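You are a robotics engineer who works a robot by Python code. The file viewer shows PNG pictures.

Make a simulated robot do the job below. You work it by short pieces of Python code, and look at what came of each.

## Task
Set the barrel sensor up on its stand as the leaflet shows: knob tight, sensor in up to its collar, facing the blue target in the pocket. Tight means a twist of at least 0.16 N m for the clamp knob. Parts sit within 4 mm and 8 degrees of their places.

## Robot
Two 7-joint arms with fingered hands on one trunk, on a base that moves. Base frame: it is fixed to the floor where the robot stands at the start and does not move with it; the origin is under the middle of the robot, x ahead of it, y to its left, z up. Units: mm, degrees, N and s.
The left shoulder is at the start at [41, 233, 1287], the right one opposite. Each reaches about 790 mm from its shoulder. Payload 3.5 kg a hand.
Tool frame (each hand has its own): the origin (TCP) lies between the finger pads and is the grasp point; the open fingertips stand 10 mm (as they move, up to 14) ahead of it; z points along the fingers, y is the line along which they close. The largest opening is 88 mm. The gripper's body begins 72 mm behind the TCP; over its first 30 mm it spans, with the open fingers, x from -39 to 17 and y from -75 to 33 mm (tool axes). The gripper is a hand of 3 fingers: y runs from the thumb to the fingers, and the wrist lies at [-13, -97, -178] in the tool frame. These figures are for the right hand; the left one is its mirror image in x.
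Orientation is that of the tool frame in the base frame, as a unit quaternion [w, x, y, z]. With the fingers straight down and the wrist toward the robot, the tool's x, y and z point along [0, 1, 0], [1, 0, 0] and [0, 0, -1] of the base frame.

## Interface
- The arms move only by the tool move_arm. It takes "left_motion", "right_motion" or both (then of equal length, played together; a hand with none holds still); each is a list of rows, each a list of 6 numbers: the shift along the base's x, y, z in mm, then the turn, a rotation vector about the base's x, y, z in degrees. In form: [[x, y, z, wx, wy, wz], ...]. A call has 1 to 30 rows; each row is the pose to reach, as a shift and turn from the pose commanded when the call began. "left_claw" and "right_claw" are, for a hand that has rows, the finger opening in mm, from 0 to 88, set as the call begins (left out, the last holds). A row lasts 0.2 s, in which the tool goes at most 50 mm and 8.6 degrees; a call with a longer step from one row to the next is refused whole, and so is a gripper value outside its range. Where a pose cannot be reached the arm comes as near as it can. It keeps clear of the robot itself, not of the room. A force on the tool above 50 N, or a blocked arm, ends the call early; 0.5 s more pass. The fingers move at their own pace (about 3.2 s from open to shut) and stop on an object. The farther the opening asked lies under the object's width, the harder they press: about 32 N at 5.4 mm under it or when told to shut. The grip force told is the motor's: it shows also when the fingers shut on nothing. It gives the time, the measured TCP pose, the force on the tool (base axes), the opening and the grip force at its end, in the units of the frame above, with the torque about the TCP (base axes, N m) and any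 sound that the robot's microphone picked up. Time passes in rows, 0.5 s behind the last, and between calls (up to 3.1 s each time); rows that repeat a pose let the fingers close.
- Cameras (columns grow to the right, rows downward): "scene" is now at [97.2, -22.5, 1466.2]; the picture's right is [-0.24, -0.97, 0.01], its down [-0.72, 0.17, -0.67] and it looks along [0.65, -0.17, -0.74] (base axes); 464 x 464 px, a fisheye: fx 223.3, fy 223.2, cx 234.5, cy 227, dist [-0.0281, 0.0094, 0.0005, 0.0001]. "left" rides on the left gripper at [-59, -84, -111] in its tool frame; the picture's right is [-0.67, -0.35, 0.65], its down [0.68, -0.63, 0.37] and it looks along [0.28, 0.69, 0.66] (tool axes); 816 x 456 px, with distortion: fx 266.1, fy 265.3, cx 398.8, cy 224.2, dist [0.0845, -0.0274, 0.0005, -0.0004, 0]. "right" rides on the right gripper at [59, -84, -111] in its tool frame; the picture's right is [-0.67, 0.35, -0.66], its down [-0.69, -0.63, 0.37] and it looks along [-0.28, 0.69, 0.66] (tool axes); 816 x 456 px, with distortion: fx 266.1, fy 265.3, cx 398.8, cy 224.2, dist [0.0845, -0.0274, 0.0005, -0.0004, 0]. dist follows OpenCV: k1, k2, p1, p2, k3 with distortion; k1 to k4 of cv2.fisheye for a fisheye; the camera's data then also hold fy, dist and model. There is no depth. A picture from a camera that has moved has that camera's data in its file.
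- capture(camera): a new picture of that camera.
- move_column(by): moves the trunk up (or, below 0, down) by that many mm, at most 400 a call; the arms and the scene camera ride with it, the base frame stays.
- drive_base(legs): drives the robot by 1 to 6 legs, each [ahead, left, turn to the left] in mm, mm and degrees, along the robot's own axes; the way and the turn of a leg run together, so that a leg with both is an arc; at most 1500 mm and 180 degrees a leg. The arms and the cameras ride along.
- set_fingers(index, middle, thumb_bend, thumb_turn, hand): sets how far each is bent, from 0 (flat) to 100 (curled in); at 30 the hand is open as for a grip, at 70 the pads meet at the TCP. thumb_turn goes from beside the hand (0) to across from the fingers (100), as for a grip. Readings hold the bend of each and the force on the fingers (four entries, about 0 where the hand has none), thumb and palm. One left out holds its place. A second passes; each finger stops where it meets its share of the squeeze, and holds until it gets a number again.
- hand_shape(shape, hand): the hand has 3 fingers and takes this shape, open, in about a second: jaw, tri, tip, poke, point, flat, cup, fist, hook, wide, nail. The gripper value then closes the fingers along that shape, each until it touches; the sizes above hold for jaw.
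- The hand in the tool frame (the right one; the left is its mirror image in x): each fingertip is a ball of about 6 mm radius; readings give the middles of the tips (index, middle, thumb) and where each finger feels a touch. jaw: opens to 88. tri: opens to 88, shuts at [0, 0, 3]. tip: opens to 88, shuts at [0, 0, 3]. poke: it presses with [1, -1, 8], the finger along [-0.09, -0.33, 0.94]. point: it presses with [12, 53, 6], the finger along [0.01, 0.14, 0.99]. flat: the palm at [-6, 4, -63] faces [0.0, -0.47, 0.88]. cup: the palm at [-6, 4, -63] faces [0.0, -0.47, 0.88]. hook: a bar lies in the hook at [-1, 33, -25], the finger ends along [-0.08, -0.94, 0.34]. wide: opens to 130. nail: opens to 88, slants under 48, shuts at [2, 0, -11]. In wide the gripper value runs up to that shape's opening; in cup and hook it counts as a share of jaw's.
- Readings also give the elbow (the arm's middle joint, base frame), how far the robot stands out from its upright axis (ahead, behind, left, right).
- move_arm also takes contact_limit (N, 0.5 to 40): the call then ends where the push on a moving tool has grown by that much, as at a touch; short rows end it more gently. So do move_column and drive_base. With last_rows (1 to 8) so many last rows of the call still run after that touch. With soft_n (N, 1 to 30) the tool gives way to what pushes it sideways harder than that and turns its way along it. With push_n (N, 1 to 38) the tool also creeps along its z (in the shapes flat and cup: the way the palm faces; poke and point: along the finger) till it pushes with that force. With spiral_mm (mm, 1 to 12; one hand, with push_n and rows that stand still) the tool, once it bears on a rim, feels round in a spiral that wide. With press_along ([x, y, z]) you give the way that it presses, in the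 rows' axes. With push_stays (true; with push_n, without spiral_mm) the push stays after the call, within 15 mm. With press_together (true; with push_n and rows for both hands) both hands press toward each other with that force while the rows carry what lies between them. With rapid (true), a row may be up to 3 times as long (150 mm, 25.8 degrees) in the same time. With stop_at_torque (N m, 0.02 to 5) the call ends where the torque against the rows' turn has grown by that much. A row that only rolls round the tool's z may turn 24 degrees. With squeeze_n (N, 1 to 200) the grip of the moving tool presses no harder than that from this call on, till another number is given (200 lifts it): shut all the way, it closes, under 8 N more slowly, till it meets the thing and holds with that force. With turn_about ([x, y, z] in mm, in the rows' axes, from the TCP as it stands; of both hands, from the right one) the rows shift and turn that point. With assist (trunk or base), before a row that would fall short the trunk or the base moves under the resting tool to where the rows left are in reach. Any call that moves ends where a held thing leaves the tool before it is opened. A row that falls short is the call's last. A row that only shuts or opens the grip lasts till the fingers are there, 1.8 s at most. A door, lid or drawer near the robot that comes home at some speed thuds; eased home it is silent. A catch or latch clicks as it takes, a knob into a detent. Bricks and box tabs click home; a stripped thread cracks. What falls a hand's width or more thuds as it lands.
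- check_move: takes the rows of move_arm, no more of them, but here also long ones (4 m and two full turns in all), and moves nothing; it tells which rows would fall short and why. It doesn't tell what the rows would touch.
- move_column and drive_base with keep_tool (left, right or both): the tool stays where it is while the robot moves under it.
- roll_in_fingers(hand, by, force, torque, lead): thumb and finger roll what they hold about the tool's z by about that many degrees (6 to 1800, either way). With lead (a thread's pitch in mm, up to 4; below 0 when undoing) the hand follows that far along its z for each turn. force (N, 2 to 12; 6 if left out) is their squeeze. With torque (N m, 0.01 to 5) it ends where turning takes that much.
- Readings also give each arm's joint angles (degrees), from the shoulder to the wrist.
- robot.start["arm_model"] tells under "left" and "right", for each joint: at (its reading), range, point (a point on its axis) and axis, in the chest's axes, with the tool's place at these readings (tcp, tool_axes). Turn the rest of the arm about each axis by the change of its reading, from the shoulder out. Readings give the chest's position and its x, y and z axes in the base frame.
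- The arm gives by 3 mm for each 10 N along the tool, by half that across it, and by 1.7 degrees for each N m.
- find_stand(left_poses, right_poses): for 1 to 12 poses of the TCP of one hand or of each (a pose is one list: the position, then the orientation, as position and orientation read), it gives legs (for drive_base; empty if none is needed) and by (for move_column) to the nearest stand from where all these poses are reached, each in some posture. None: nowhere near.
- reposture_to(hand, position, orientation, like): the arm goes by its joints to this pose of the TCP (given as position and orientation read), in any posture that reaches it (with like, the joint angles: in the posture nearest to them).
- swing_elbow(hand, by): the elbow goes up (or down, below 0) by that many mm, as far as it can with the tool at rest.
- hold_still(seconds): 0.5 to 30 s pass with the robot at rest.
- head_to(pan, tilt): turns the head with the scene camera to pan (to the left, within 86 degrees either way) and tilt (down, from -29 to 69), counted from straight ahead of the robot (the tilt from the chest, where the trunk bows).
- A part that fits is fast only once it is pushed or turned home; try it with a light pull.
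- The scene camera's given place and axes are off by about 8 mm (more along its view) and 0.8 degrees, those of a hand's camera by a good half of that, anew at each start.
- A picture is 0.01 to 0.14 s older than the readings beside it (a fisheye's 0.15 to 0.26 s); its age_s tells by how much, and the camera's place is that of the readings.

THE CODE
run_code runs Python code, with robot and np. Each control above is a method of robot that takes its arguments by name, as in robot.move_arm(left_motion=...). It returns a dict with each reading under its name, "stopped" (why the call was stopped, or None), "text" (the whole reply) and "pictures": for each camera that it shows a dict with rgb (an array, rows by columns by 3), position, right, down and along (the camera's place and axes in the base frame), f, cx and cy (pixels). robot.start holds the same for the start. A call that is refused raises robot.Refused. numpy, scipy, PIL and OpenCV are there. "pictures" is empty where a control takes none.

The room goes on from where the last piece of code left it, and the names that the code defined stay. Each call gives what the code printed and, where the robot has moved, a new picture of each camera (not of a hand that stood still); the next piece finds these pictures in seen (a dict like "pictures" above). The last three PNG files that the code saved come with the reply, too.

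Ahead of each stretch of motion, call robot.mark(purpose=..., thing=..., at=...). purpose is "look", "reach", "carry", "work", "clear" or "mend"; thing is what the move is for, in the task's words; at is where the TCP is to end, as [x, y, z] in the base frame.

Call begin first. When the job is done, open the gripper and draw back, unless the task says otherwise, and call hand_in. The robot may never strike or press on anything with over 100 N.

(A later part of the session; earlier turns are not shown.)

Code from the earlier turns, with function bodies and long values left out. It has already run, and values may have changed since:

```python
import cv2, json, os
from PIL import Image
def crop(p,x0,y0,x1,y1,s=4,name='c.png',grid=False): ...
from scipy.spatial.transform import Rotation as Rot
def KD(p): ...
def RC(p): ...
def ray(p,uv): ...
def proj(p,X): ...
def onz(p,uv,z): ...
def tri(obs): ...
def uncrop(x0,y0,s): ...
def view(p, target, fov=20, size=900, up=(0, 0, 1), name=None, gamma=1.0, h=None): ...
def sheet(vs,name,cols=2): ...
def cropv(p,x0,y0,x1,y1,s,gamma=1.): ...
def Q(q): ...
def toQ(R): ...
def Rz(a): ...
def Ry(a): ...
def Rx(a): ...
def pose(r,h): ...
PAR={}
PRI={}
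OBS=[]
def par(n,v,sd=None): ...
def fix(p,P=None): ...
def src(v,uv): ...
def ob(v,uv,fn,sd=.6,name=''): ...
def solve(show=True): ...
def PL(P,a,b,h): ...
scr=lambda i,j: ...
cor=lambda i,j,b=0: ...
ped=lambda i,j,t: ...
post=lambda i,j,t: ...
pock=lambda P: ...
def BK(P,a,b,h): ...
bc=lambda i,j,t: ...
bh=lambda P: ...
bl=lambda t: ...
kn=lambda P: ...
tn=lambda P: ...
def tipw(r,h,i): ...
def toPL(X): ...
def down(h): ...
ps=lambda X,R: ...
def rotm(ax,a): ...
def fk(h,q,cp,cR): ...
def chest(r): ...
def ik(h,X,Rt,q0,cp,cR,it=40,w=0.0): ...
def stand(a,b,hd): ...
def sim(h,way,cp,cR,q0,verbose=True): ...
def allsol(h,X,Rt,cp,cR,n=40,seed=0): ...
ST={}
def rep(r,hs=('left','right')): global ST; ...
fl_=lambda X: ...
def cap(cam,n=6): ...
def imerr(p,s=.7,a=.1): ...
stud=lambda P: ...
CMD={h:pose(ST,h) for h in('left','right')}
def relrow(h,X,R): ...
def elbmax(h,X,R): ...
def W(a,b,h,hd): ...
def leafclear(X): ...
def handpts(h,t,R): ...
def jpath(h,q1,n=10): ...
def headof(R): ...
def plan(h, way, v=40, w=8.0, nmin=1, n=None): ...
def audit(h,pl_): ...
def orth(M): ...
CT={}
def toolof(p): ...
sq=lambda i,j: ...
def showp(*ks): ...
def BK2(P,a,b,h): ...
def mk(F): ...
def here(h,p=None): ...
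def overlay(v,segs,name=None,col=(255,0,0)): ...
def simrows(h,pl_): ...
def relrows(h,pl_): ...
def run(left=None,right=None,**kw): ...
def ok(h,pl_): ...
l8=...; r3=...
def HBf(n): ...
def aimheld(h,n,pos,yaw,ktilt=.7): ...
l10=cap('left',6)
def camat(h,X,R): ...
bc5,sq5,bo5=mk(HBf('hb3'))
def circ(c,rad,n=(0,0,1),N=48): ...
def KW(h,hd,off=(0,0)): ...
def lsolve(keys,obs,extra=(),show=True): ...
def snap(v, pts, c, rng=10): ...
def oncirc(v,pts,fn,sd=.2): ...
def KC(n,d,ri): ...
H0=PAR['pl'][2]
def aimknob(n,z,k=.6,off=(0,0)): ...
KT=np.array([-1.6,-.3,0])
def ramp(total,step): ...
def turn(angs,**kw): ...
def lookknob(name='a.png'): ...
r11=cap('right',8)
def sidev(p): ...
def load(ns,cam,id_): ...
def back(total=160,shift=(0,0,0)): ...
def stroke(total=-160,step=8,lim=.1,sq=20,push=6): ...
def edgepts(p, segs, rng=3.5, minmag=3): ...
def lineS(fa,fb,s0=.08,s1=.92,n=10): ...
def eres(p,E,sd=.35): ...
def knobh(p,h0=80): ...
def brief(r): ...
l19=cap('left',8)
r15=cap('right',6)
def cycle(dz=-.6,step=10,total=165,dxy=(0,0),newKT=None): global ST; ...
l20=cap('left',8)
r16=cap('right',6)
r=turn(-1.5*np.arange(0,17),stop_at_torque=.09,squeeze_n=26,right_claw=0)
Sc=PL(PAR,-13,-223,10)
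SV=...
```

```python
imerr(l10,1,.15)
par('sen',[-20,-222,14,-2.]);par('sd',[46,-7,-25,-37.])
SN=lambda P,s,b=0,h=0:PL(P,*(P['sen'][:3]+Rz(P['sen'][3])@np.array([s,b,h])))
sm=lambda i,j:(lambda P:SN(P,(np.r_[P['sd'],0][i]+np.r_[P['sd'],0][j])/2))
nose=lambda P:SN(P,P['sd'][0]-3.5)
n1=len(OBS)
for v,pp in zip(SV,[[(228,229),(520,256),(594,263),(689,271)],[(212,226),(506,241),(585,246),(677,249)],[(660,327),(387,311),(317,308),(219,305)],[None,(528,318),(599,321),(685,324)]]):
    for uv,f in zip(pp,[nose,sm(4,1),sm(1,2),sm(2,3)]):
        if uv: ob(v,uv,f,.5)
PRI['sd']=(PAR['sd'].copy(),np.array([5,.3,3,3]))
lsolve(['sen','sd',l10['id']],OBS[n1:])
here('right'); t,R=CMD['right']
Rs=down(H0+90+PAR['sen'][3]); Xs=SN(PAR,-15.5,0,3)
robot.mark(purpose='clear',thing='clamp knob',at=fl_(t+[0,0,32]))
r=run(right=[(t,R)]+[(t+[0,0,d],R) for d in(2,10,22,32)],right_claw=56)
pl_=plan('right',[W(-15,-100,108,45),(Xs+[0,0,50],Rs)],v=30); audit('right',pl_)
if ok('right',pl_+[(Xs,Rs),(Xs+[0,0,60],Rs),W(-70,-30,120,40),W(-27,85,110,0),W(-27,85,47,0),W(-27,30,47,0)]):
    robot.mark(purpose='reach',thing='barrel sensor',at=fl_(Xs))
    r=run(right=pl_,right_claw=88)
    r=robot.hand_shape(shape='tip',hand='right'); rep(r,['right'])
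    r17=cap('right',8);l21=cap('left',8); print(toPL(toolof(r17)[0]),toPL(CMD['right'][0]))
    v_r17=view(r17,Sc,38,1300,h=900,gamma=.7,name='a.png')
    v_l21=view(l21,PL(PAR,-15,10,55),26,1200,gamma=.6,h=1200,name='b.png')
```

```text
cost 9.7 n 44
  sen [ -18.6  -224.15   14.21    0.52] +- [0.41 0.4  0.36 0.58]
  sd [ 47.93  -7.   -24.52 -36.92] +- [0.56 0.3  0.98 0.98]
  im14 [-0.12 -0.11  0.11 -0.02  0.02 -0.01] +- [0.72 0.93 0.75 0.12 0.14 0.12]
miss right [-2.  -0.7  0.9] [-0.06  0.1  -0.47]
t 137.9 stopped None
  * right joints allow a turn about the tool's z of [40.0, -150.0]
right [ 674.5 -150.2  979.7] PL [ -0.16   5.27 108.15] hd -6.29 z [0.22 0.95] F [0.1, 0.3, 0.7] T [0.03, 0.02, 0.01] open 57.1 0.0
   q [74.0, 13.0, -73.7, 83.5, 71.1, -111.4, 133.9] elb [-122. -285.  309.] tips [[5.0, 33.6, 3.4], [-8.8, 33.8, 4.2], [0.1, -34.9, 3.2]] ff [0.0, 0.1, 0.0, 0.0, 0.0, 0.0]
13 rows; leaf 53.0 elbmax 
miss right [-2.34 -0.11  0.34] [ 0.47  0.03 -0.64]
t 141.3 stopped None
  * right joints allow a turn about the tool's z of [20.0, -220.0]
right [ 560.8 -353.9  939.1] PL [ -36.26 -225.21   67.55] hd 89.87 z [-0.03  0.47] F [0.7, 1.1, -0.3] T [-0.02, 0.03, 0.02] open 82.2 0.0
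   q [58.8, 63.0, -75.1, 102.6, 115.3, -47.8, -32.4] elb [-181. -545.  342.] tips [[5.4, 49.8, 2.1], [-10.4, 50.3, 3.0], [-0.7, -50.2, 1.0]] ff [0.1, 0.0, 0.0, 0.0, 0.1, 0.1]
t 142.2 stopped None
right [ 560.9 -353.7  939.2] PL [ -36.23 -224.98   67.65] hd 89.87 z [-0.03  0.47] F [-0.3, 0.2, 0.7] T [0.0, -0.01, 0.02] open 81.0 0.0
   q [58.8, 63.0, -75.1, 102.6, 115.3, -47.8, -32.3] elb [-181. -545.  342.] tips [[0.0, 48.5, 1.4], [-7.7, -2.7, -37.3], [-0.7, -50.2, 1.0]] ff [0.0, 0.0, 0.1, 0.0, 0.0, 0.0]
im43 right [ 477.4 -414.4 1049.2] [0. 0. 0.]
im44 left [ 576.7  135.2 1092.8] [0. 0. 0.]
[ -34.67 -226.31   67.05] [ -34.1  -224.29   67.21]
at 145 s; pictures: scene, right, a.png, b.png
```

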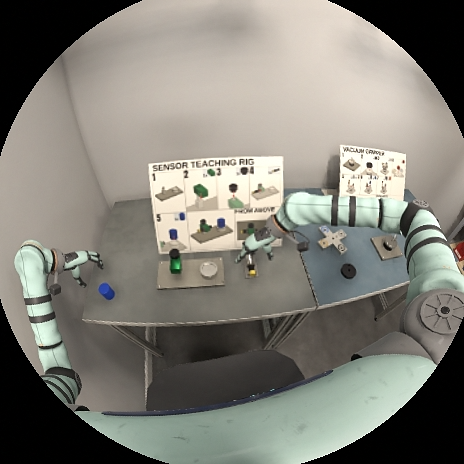

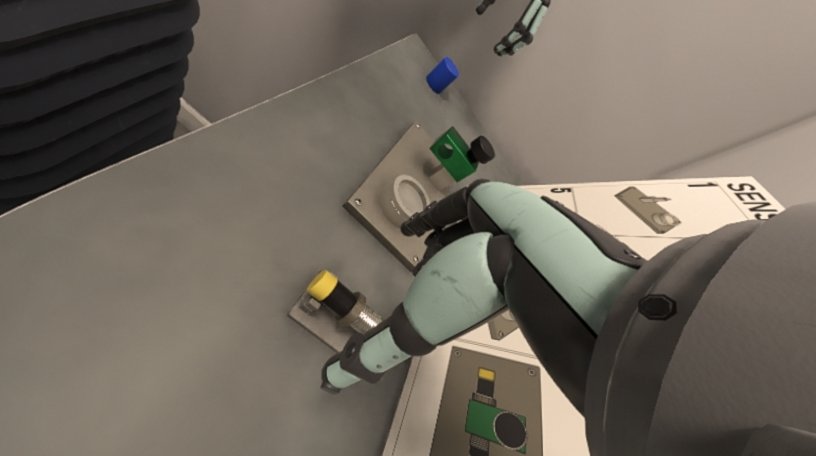

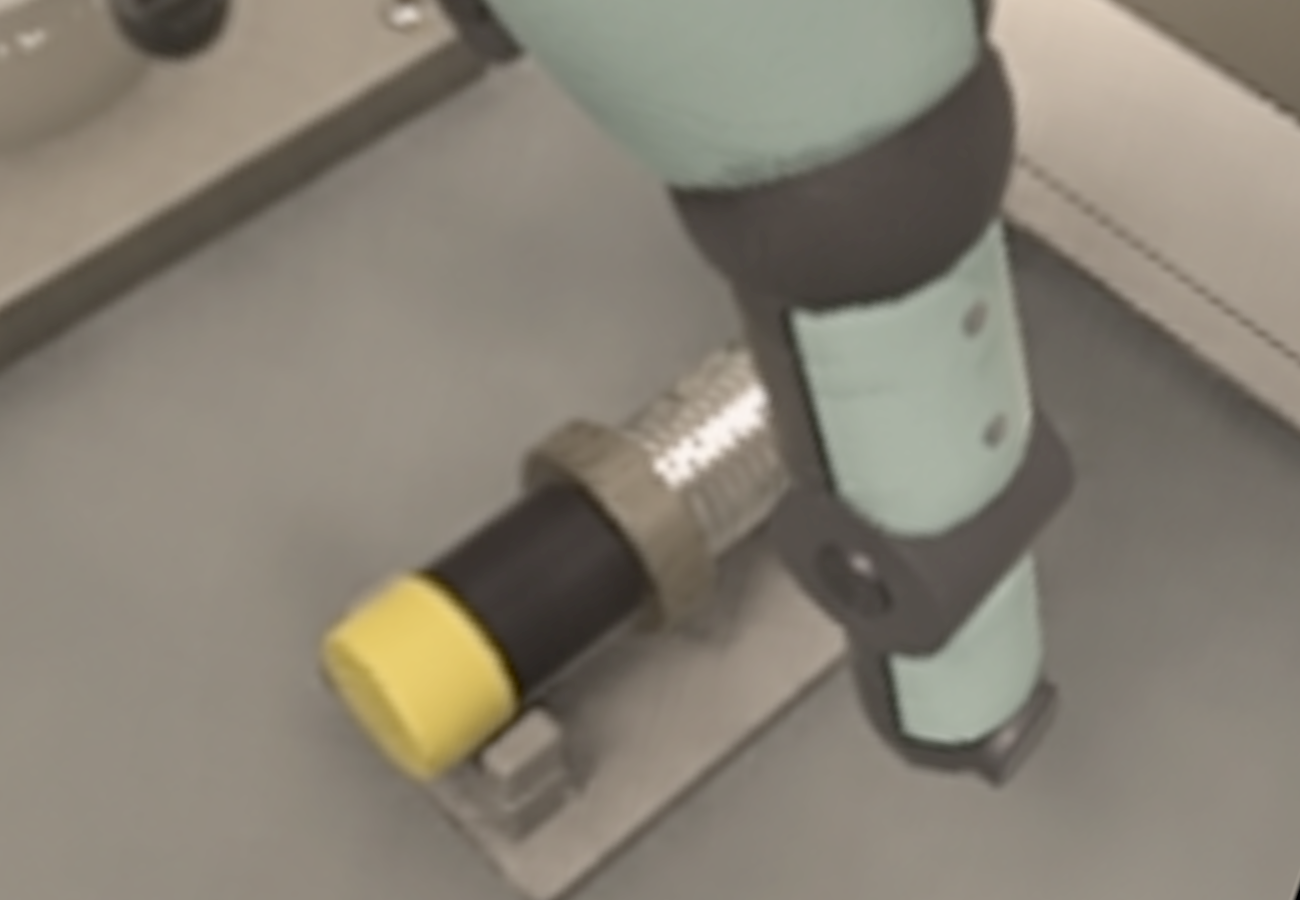

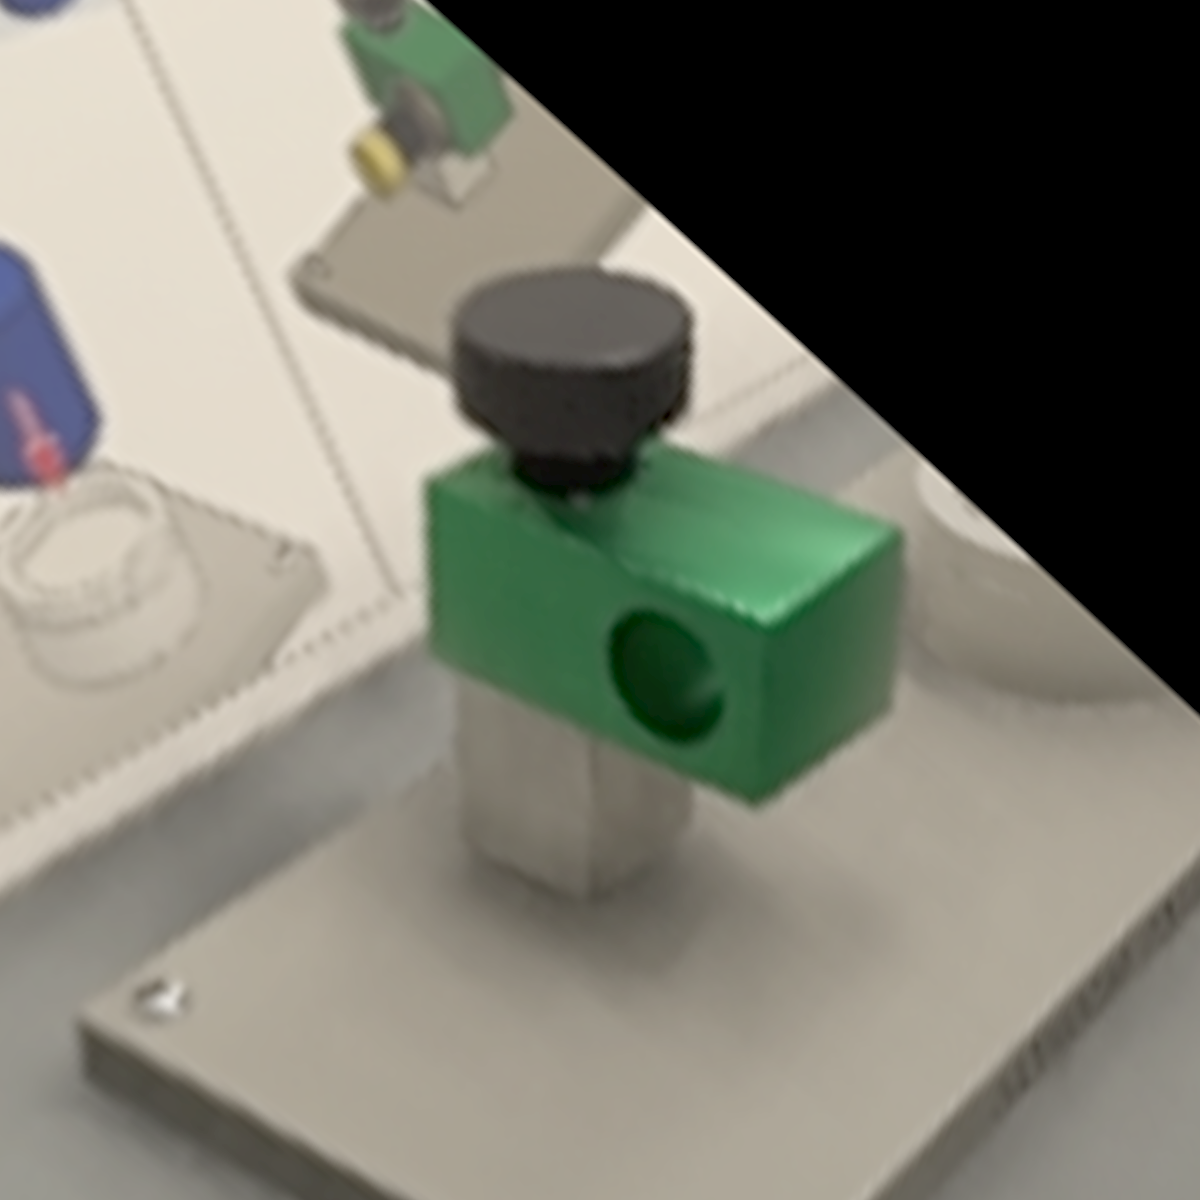

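```python
def SF(n): # pose: collar front centre (plate frame), yaw, pitch
    def f(P):
        e=P[n];pit=e[4] if len(e)>4 else 0
        return PL(P,*e[:3]),Rz(P['pl'][2]+e[3])@np.array([np.cos(np.radians(pit)),0,np.sin(np.radians(pit))])
    return f
par('sr',[8.4,12.3,8.4,9.0,8.2],.6) # barrel, collar, black, yellow, nose
sv=lambda P,i:np.r_[P['sd'],0][i]
def cylpt(F,p,sf,ri,ang):
    cam=fix(p)['position']
    def f(P):
        o,d=F(P);c=o+d*sf(P);w=cam-c;w=w-d*(w@d);D=np.linalg.norm(w);w/=D;u=np.cross(d,w);rad=P['sr'][ri]
        a=np.sign(ang)*np.arccos(rad/D) if abs(ang)==90 else np.radians(ang)
        return c+rad*(np.cos(a)*w+np.sin(a)*u)
    return f
def silS(F,p,i,j,ri,side,fr): return [tuple(cylpt(F,p,(lambda P,g=g:sv(P,i)*(1-g)+sv(P,j)*g),ri,side*90) for g in(f,f+.02)) for f in fr]
def arcS(F,p,i,ri,angs): return [tuple(cylpt(F,p,(lambda P:sv(P,i)),ri,g) for g in(a+.01,a+1.01)) for a in angs]
def drawE(v,E,name=None):
    im=v['rgb'].copy();f=fix(v);p=v['src']
    for f0,u,n in E:
        a=proj(f,f0(PAR));b=proj(v,p['position']+300*ray(p,u))
        cv2.circle(im,(int(b[0]),int(b[1])),4,(0,255,255),1);cv2.circle(im,(int(a[0]),int(a[1])),2,(255,0,0),-1)
    if name: Image.fromarray(im).save(name)
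    return im
imerr(r17,1,.2);F=SF('sen');p=r17
PRI['sd']=(PAR['sd'].copy(),np.array([2,.7,1.5,1.5]))
segs=sum([silS(F,p,1,2,2,s,[.2,.4,.6,.8])+silS(F,p,2,3,3,s,[.25,.5,.75])+silS(F,p,4,1,1,s,[.35,.65]) for s in(1,-1)],[])+arcS(F,p,2,3,np.arange(-70,71,14))+arcS(F,p,3,3,np.arange(110,251,14))+arcS(F,p,1,2,np.arange(-70,71,20))+silS(F,p,4,0,0,1,[.12,.2])
pls=lineS(cor(1,2),cor(1,3))+lineS(cor(1,3),cor(0,3),.05,.85)+lineS(cor(1,3,1),cor(0,3,1),.05,.85)
for rng in(4,2.5,2):
    E=edgepts(p,segs,rng)+edgepts(p,pls,min(rng,2.5)); lsolve(['sen','sd','sr',r17['id']],OBS[n1:],[eres(p,E)],rng==2)
E17=E;drawE(v_r17,E,'a.png')
t,R=toolof(r17);print(toPL(t+PAR[r17['id']][:3]))
```

```text
cost 27.9 n 126
  sen [ -18.69 -224.21   14.18    0.25] +- [0.51 0.24 0.21 0.32]
  sd [ 48.04  -6.22 -25.46 -36.2 ] +- [0.63 0.57 0.55 0.55]
  sr [ 9.16 12.04  8.35  8.94  8.2 ] +- [0.23 0.2  0.09 0.11 0.6 ]
  im43 [-0.27  0.62  0.05  0.06  0.01  0.  ] +- [0.61 0.67 0.74 0.15 0.14 0.07]
[ -35.14 -225.82   67.1 ]
at 145 s; pictures: a.png
```

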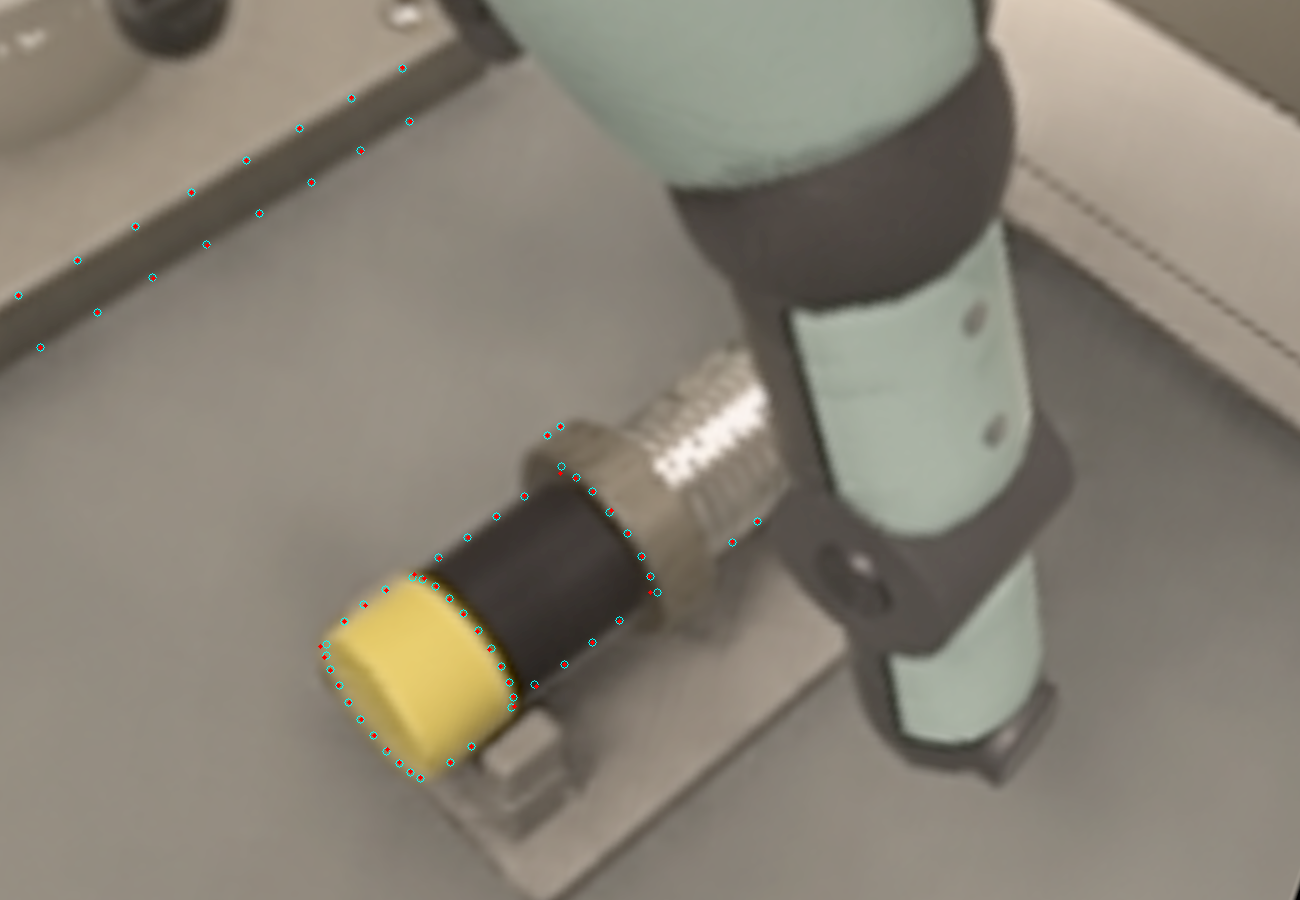

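```python
LEAN=Ry(-8)
CMD['right']=(PL(PAR,-35.5,-225.5,67.3),pose(ST,'right')[1])
Rs=down(H0+90+PAR['sen'][3])@LEAN; Xs=SN(PAR,-15.2,0,0)-Rs@np.array([0,0,2.2])
def WL(*w): X,R=W(*w); return X,R@LEAN
pl_=plan('right',[(Xs+[0,0,24],Rs),(Xs,Rs)],v=8,w=3)
if ok('right',pl_+[(Xs+[0,0,60],Rs),WL(-70,-30,120,40),WL(-27,86,100,-2),WL(-27,86,47,-2),WL(-27,30,47,-2)]):
    r=run(right=pl_,right_claw=34,contact_limit=4)
    r18=cap('right',6); print(toPL(toolof(r18)[0]),toPL(Xs))
    def senwire(F):
        o,d=F(PAR);return [circ(o+d*sv(PAR,i),PAR['sr'][k],d) for i,k in[(3,3),(2,3),(1,1),(4,1),(0,4)]]
    v_r18=view(r18,SN(PAR,-5),42,1200,h=900,gamma=.7);overlay(v_r18,senwire(F),'a.png')
```

```text
miss right [ 1.34 -0.46 -0.41] [-0.13 -0.12  0.17]
t 149.3 stopped None
  * right joints allow a turn about the tool's z of [150.0, -230.0]
right [ 564.4 -354.2  887.5] PL [ -32.78 -224.24   15.95] hd 90.41 z [ 7.62 -2.84] F [0.0, -0.1, -0.4] T [-0.01, -0.02, 0.0] open 32.8 0.1
   q [53.1, 60.0, -76.8, 102.0, 97.6, -37.7, -32.7] elb [-187. -541.  314.] tips [[1.6, 22.5, 2.8], [-8.2, -3.6, -39.0], [0.2, -23.4, 2.4]] ff [0.1, 0.0, 0.0, 0.1, 0.2, 0.0]
im45 right [ 465.3 -407.6  987.6] [0. 0. 0.]
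[ -33.75 -224.34   14.39] [ -34.19 -224.28   16.36]
at 149 s; pictures: scene, right, a.png
```

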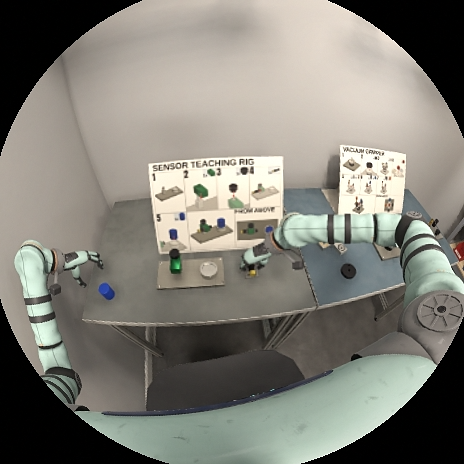

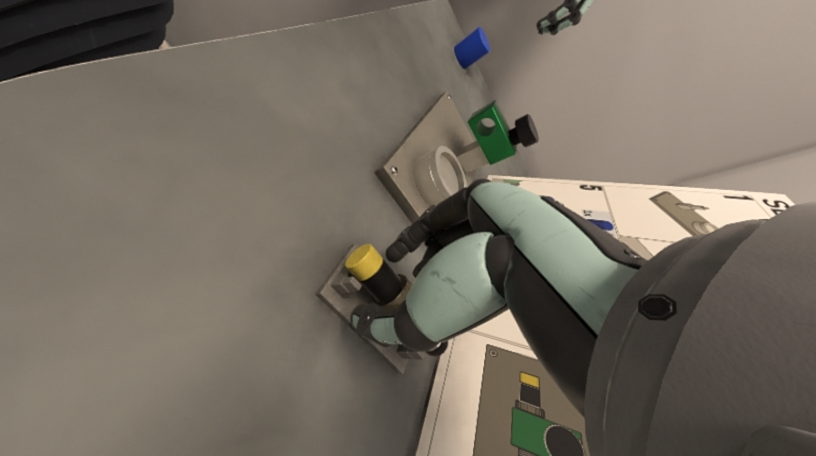

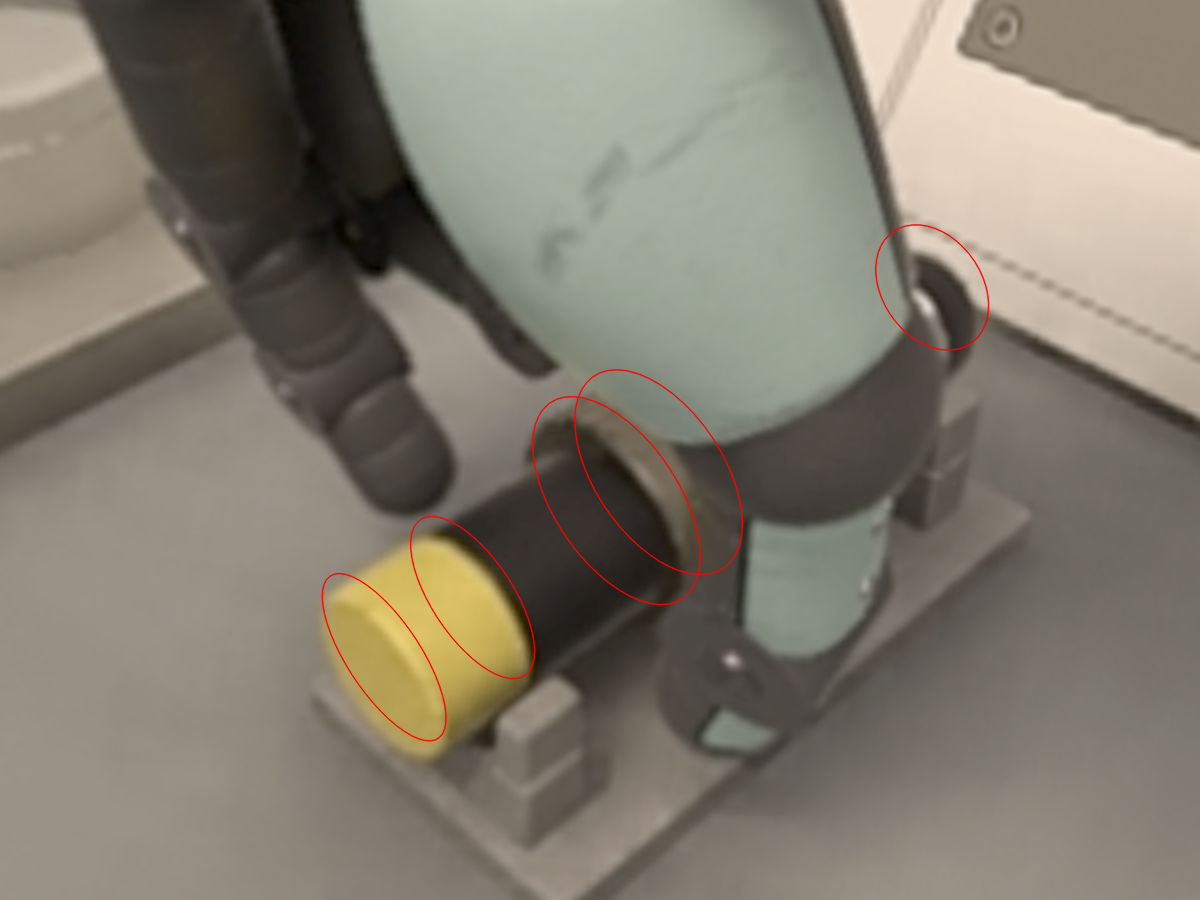

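```python
t,R=CMD['right']
r=run(right=[(t+[0,0,-.6],R)]*8,right_claw=0,squeeze_n=30)
r19=cap('right',6); print(toPL(toolof(r19)[0]))
v_r19=view(r19,SN(PAR,-5),42,1200,h=900,gamma=.7);overlay(v_r19,senwire(F),'a.png');
```

```text
miss right [ 1.24 -0.56  0.29] [-0.13 -0.12  0.17]
t 152.0 stopped None
  * left_mean force [-0.09, -0.05, -0.07]
  * right_mean force [-0.29, -0.32, 0.03]
  * right_touch [[-0.6, 8.9, 2.3], None, [0.4, -8.3, 1.6]]
  * right joints allow a turn about the tool's z of [150.0, -230.0]
right [ 564.3 -354.3  887.6] PL [ -32.83 -224.37   16.05] hd 90.41 z [ 7.62 -2.84] F [-0.3, -1.1, -0.1] T [-0.02, 0.01, 0.0] open 10.9 30.3
   q [53.1, 60.0, -76.8, 102.0, 97.6, -37.7, -32.7] elb [-188. -542.  317.] tips [[-0.2, 10.8, 3.1], [-7.0, -3.4, -49.5], [0.5, -10.5, 2.5]] ff [29.1, 0.0, 0.0, 0.1, 29.0, 0.0]
im46 right [ 465.2 -407.6  987.7] [0. 0. 0.]
[ -33.8  -224.44   14.47]
at 152 s; pictures: scene, right, a.png
```

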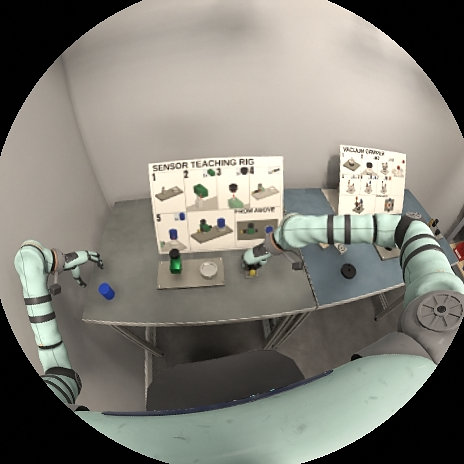

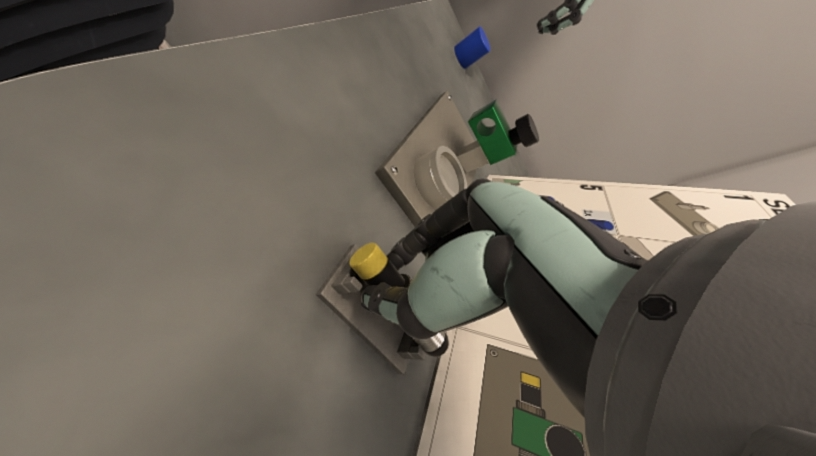

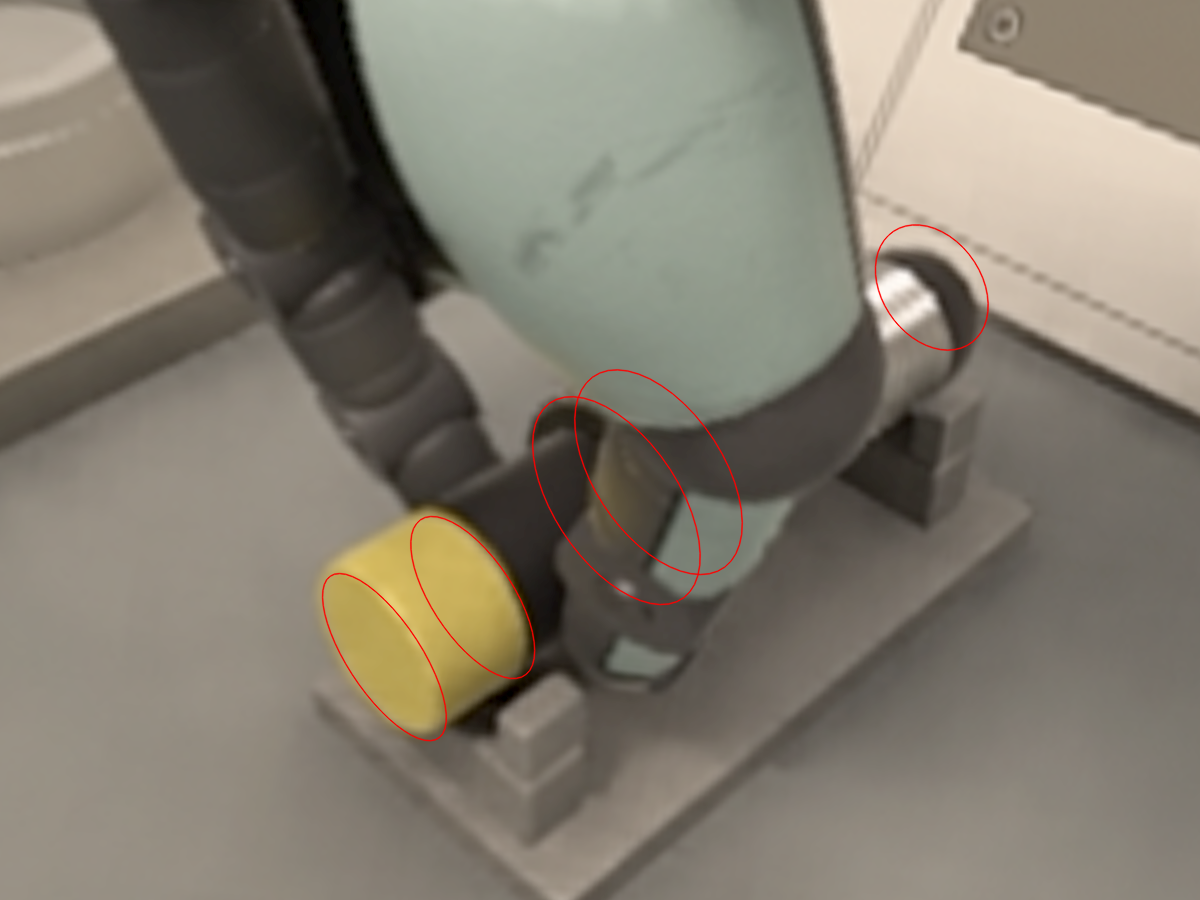

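```python
t,R=CMD['right']; be=toPL(bo5(-1)(PAR)); print(be)
e=be+Rz(87.7)@np.array([79,0,0])
pl_=plan('right',[(t+[0,0,28],R),WL(-55,-170,95,72),WL(-70,-30,118,32),WL(-40,e[1]-12,100,4),WL(e[0],e[1],70,-2.3),WL(e[0],e[1],e[2]+3,-2.3)],v=28); audit('right',pl_)
if ok('right',pl_+[WL(-27,30,46,-2.3)]):
    robot.mark(purpose='carry',thing='barrel sensor',at=fl_(PL(PAR,be[0],be[1]+15,be[2]+1)))
    r=run(right=pl_+pl_[-1:])
    r20=cap('right',8);l22=cap('left',8); print(toPL(toolof(r20)[0]),toPL(CMD['right'][0]))
    v_r20=view(r20,PL(PAR,-22,55,40),48,1400,h=1100,gamma=.65,name='a.png')
    v_l22=view(l22,PL(PAR,-22,55,40),34,1400,h=1100,gamma=.65,name='b.png')
```

```text
[-26.35  15.43  43.78]
16 rows; leaf 47.0 elbmax 
miss right [ 1.33 -0.96  1.17] [-0.07  0.1   0.42]
t 156.5 stopped None
  * right_touch [[0.1, 9.2, 2.8], None, [1.0, -7.9, 0.7]]
  * right joints allow a turn about the tool's z of [0.0, -100.0]
right [685.1 -59.6 919.5] PL [-21.61  93.93  47.95] hd -1.88 z [-3.11 -7.46] F [0.0, -0.2, -1.1] T [0.01, -0.01, -0.02] open 10.8 29.8
   q [79.8, -13.8, -83.1, 43.7, 68.8, -96.1, 118.3] elb [-191. -158.  308.] tips [[-0.2, 10.8, 3.1], [-7.3, -1.7, -49.9], [2.5, -11.0, 1.7]] ff [28.6, 0.1, 0.1, 0.0, 28.5, 0.1]
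im47 right [ 635.    40.7 1020.4] [0. 0. 0.]
im48 left [ 577.6  136.4 1091.3] [0. 0. 0.]
[-22.26  93.94  46.95] [-23.18  94.37  46.78]
at 157 s; pictures: scene, right, a.png, b.png
```

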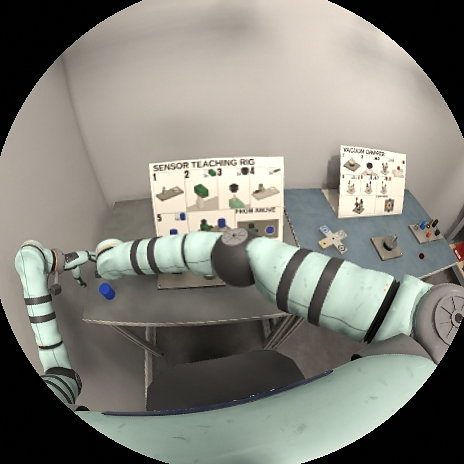

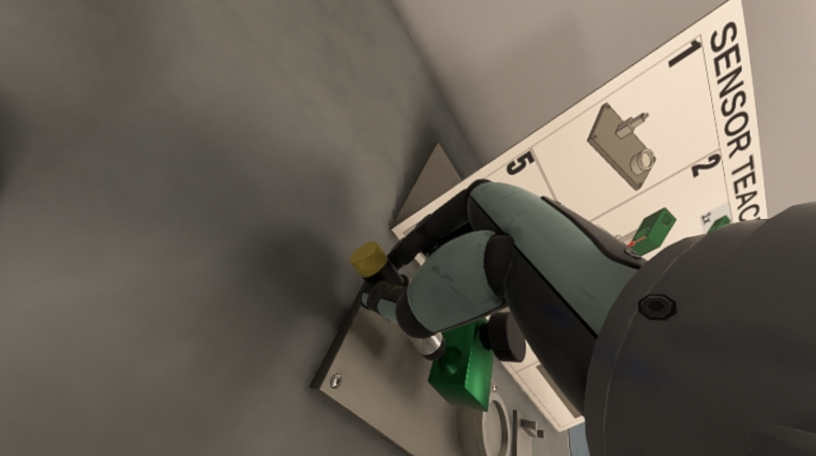

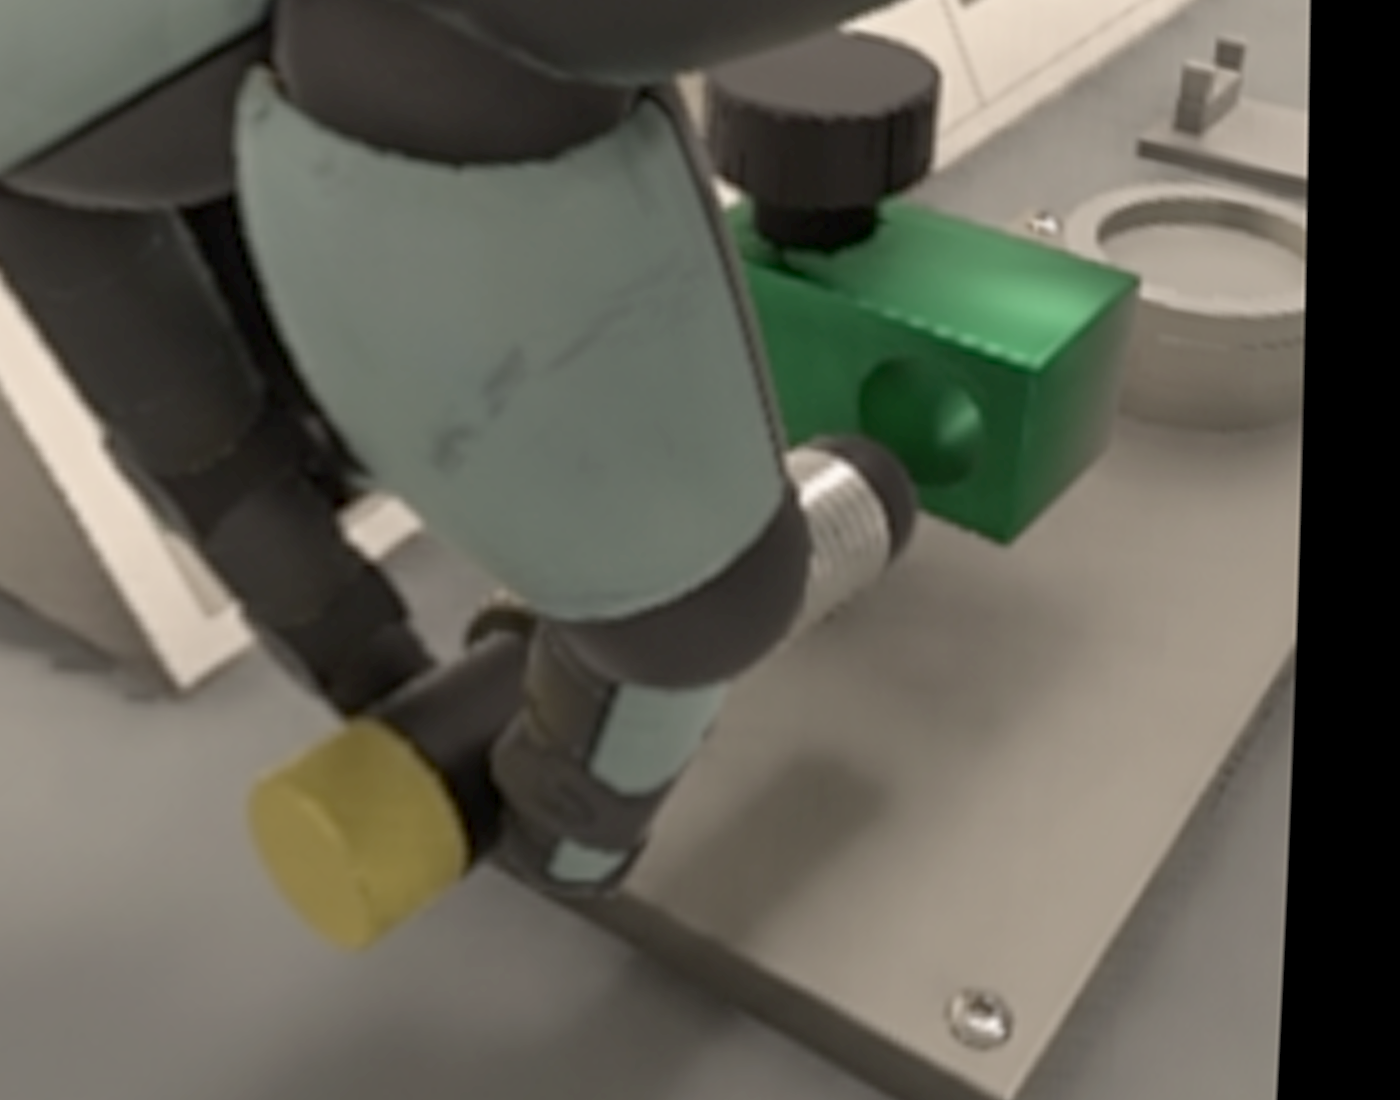

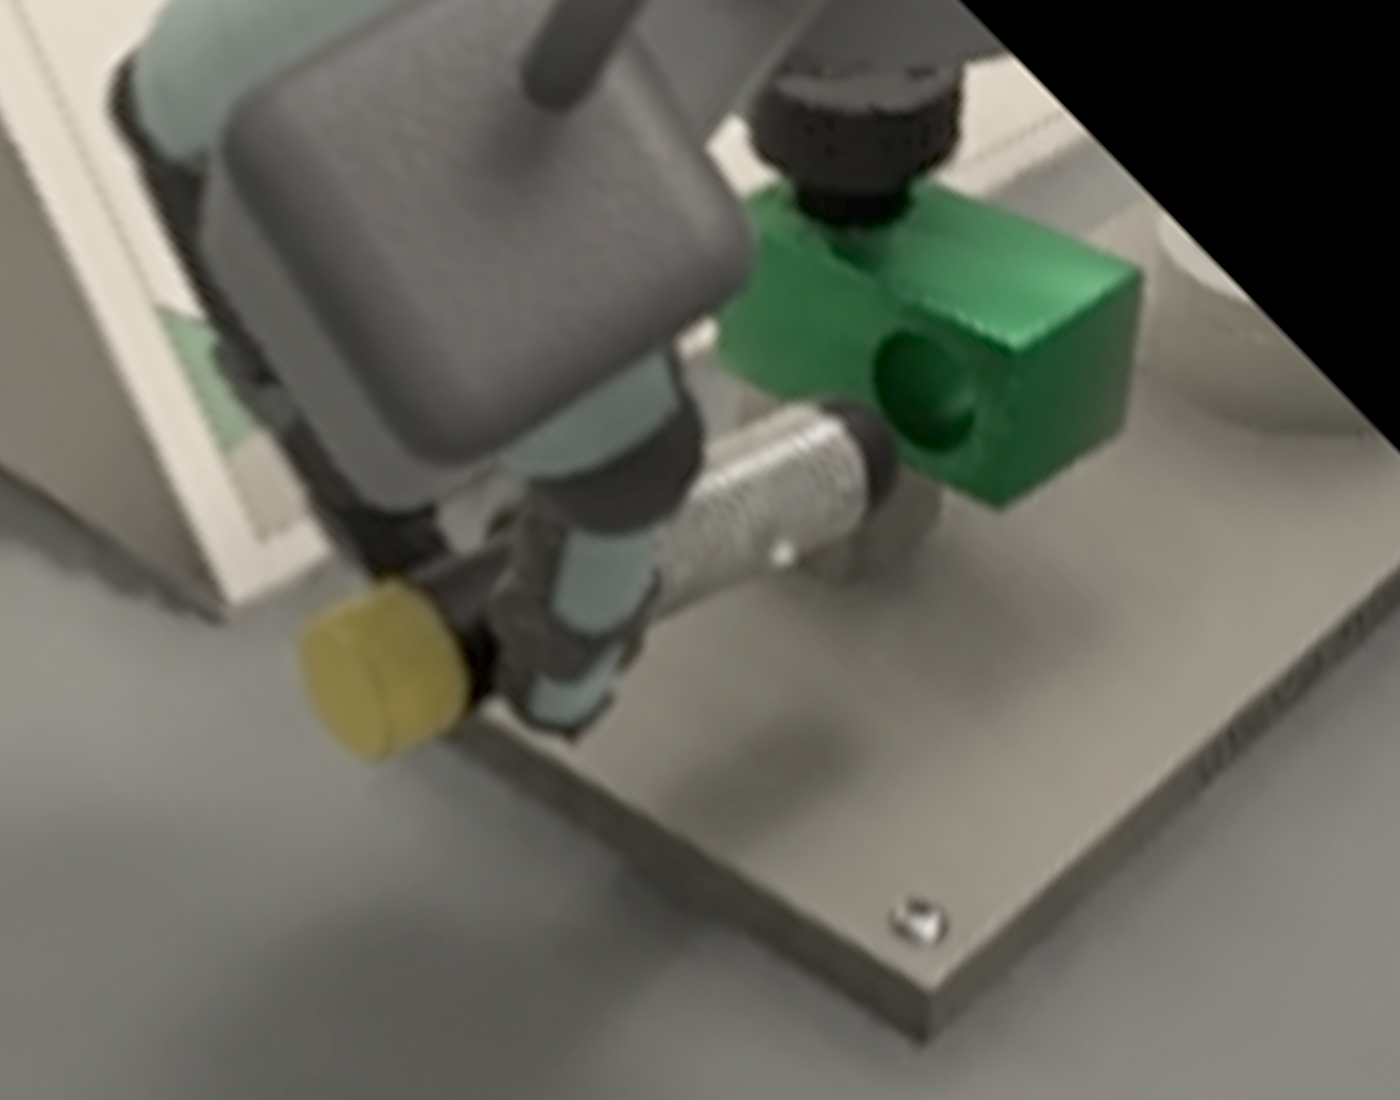

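```python
imerr(r18,1.5,.2);r19['id']=r18['id'];imerr(r20,1.5,.25);imerr(l22,1.5,.25)
PAR[r18['id']][:3]=[0,0,2]
par('sd',[48,-6.2,-25.5,-36.2,41.5],[2,.5,1,1,3]); sv=lambda P,i:np.r_[P['sd'][:4],0,P['sd'][4]][i]
sm=lambda i,j:(lambda P:SN(P,(sv(P,i)+sv(P,j))/2))
del OBS[n1:]
for v,pp in zip(SV,[[(228,229),(520,256),(594,263),(689,271)],[(212,226),(506,241),(585,246),(677,249)],[(660,327),(387,311),(317,308),(219,305)],[None,(528,318),(599,321),(685,324)]]):
    for uv,f in zip(pp,[nose,sm(4,1),sm(1,2),sm(2,3)]):
        if uv: ob(v,uv,f,.5)
par('hs0',[-18.7,-224.2,16,0.25,-2.7],[3,1,3,2,5]);par('hs',[-23,79,44.5,-92,-5],[5,5,5,5,8])
par('hb5',PAR['hb3'],[.3,.3,.3,.3,.3,2]);par('br',8.7,1);b6,sq6,bo6=mk(HBf('hb5'))
boreS=lambda angs:[tuple((lambda P,a=np.radians(g):HBf('hb5')(P,P['bore'][0]+P['br'][0]*np.cos(a),-P['bd'][2],P['bore'][1]+P['br'][0]*np.sin(a))) for g in(a,a+1)) for a in angs]
def tailS(F,p): return sum([silS(F,p,2,3,3,s,[.25,.5,.75]) for s in(1,-1)],[])+arcS(F,p,2,3,np.arange(-70,71,14))+arcS(F,p,3,3,np.arange(110,251,14))+silS(F,p,1,2,2,-1,[.45,.6])
def noseS(F,p,lo=-70): return arcS(F,p,0,4,np.arange(lo,71,12))+arcS(F,p,5,0,np.arange(lo,71,14))
F0,F1,F2=SF('sen'),SF('hs0'),SF('hs')
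blkS=lambda:lineS(b6(1,-1,0),b6(1,1,0),.1,.8,5)+lineS(b6(1,1,1),b6(-1,1,1),.05,.6,8)+lineS(b6(1,-1,0),b6(-1,-1,0),.04,.25,4)+lineS(b6(1,1,0),b6(1,1,1),.5,.9,3)+boreS(np.arange(-90,170,15))+lineS(cor(1,2),cor(0,2),.05,.6,8)+lineS(cor(1,2),cor(1,3),.03,.45,8)
n2=len(OBS)
for uv,f in [((980,1017),scr(1,2)),((1042,224),scr(0,3)),((1143,277),b6(1,1,1)),((1006,548),b6(1,-1,0)),((1038,374),b6(1,-1,1)),((182,693),'lBL')]: ob(v_r20,uv,f,.5)
for uv,f in [((920,920),scr(1,2)),((1145,271),b6(1,1,1)),((1000,510),b6(1,-1,0)),((1018,357),b6(1,-1,1)),((231,608),'lBL'),((932,993),cor(1,2))]: ob(v_l22,uv,f,.5)
lsolve([r20['id'],l22['id']],OBS[n2:])
def intool(p,F,P):
    q=fix(p,P);o,d=F(P);c=P['right'];Rc=RC(q)@Rot.from_rotvec(np.radians(c[3:])).as_matrix().T;Rt=Rc@CT['right'][1].T;t=q['position']-Rc@c[:3]-Rt@CT['right'][0]
    return Rt.T@(o-15*d-t),Rt.T@d,t,Rt
def tie(P):
    a,da,_,_=intool(r19,F1,P);b,db,_,_=intool(r20,F2,P);o0,d0=F0(P);o1,d1=F1(P)
    return np.r_[(a-b)/.3,(da[1]-db[1])/.012,((o1+36*d1)-(o0+36*d0))/[.5,.5,.3]]
keys=['sen','sd','sr','hs0','hs','hb5','br',r17['id'],r18['id'],r20['id'],l22['id']]
for rng in(4.5,3,2):
    E17=edgepts(r17,segs+pls,2)
    E18=edgepts(r18,tailS(F0,r18)+noseS(F0,r18,-10)+silS(F0,r18,1,2,2,1,[.3,.5,.7])+arcS(F0,r18,1,2,np.arange(-50,51,20)),rng)
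    E19=edgepts(r19,tailS(F1,r19)+noseS(F1,r19,-60),rng)
    E20=edgepts(r20,tailS(F2,r20)+noseS(F2,r20,-60)+silS(F2,r20,4,0,0,1,[.55,.65,.75]),rng)+edgepts(r20,blkS(),2)
    E22=edgepts(l22,tailS(F2,l22)+noseS(F2,l22,-60)+silS(F2,l22,4,0,0,1,[.2,.3,.4,.5,.6]),min(rng,3))+edgepts(l22,blkS(),2)
    lsolve(keys,OBS[n1:],[eres(r17,E17),eres(r18,E18),eres(r19,E19),eres(r20,E20),eres(l22,E22),tie],rng==2)
print(intool(r19,F1,PAR)[:2],intool(r20,F2,PAR)[:2])
sheet([drawE(v_r18,E18)[150:850,250:1100],drawE(v_r19,E19)[150:850,250:1100]],'a.png');drawE(v_r20,E20,'b.png');drawE(v_l22,E22,'c.png')
o,d=F2(PAR);print('nose',toPL(o+d*PAR['sd'][0]),'bore',toPL(bo6(-1)(PAR)))
```

```text
cost 8.7 n 36
  im47 [ 0.72  0.24  0.29 -0.04  0.25 -0.16] +- [0.61 0.54 0.64 0.14 0.17 0.13]
  im48 [-0.23 -0.06  1.78 -0.08  0.06 -0.13] +- [0.98 0.99 1.24 0.2  0.19 0.17]
cost 194.6 n 502
  sen [ -18.82 -224.27   14.14    0.34] +- [0.39 0.22 0.2  0.21]
  sd [ 47.98  -5.75 -25.45 -36.04  39.34] +- [0.48 0.4  0.4  0.4  0.47]
  sr [ 9.19 12.03  8.31  8.86  6.93] +- [0.12 0.19 0.07 0.06 0.2 ]
  hs0 [ -18.25 -223.77   15.35   -0.43   -1.86] +- [0.43 0.29 0.31 0.24 0.23]
  hs [-23.16  79.09  45.75 -95.9   -2.42] +- [0.34 0.51 0.45 0.24 0.26]
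  hb5 [  0.33  -0.25  31.27  -0.19  -0.46 177.66] +- [0.16 0.27 0.26 0.21 0.23 0.28]
  br [9.1] +- [0.06]
  im43 [-0.66  0.52  0.23  0.03 -0.07 -0.  ] +- [0.59 0.61 0.64 0.15 0.14 0.07]
  im45 [ 0.78  0.19  1.1  -0.   -0.14  0.01] +- [0.48 0.57 0.58 0.19 0.18 0.17]
  im47 [ 0.53 -0.37 -0.09 -0.03  0.23 -0.13] +- [0.5  0.33 0.5  0.12 0.15 0.09]
  im48 [-0.32 -0.57  0.45 -0.19 -0.06 -0.17] +- [0.81 0.55 0.9  0.14 0.16 0.12]
(array([ 0.33,  0.24, -0.07]), array([-0.98, -0.01,  0.18])) (array([0.66, 0.55, 0.24]), array([-0.98, -0.06,  0.18]))
nose [-28.09  31.41  43.72] bore [-26.32  15.65  44.12]
at 157 s; pictures: a.png, b.png, c.png
```

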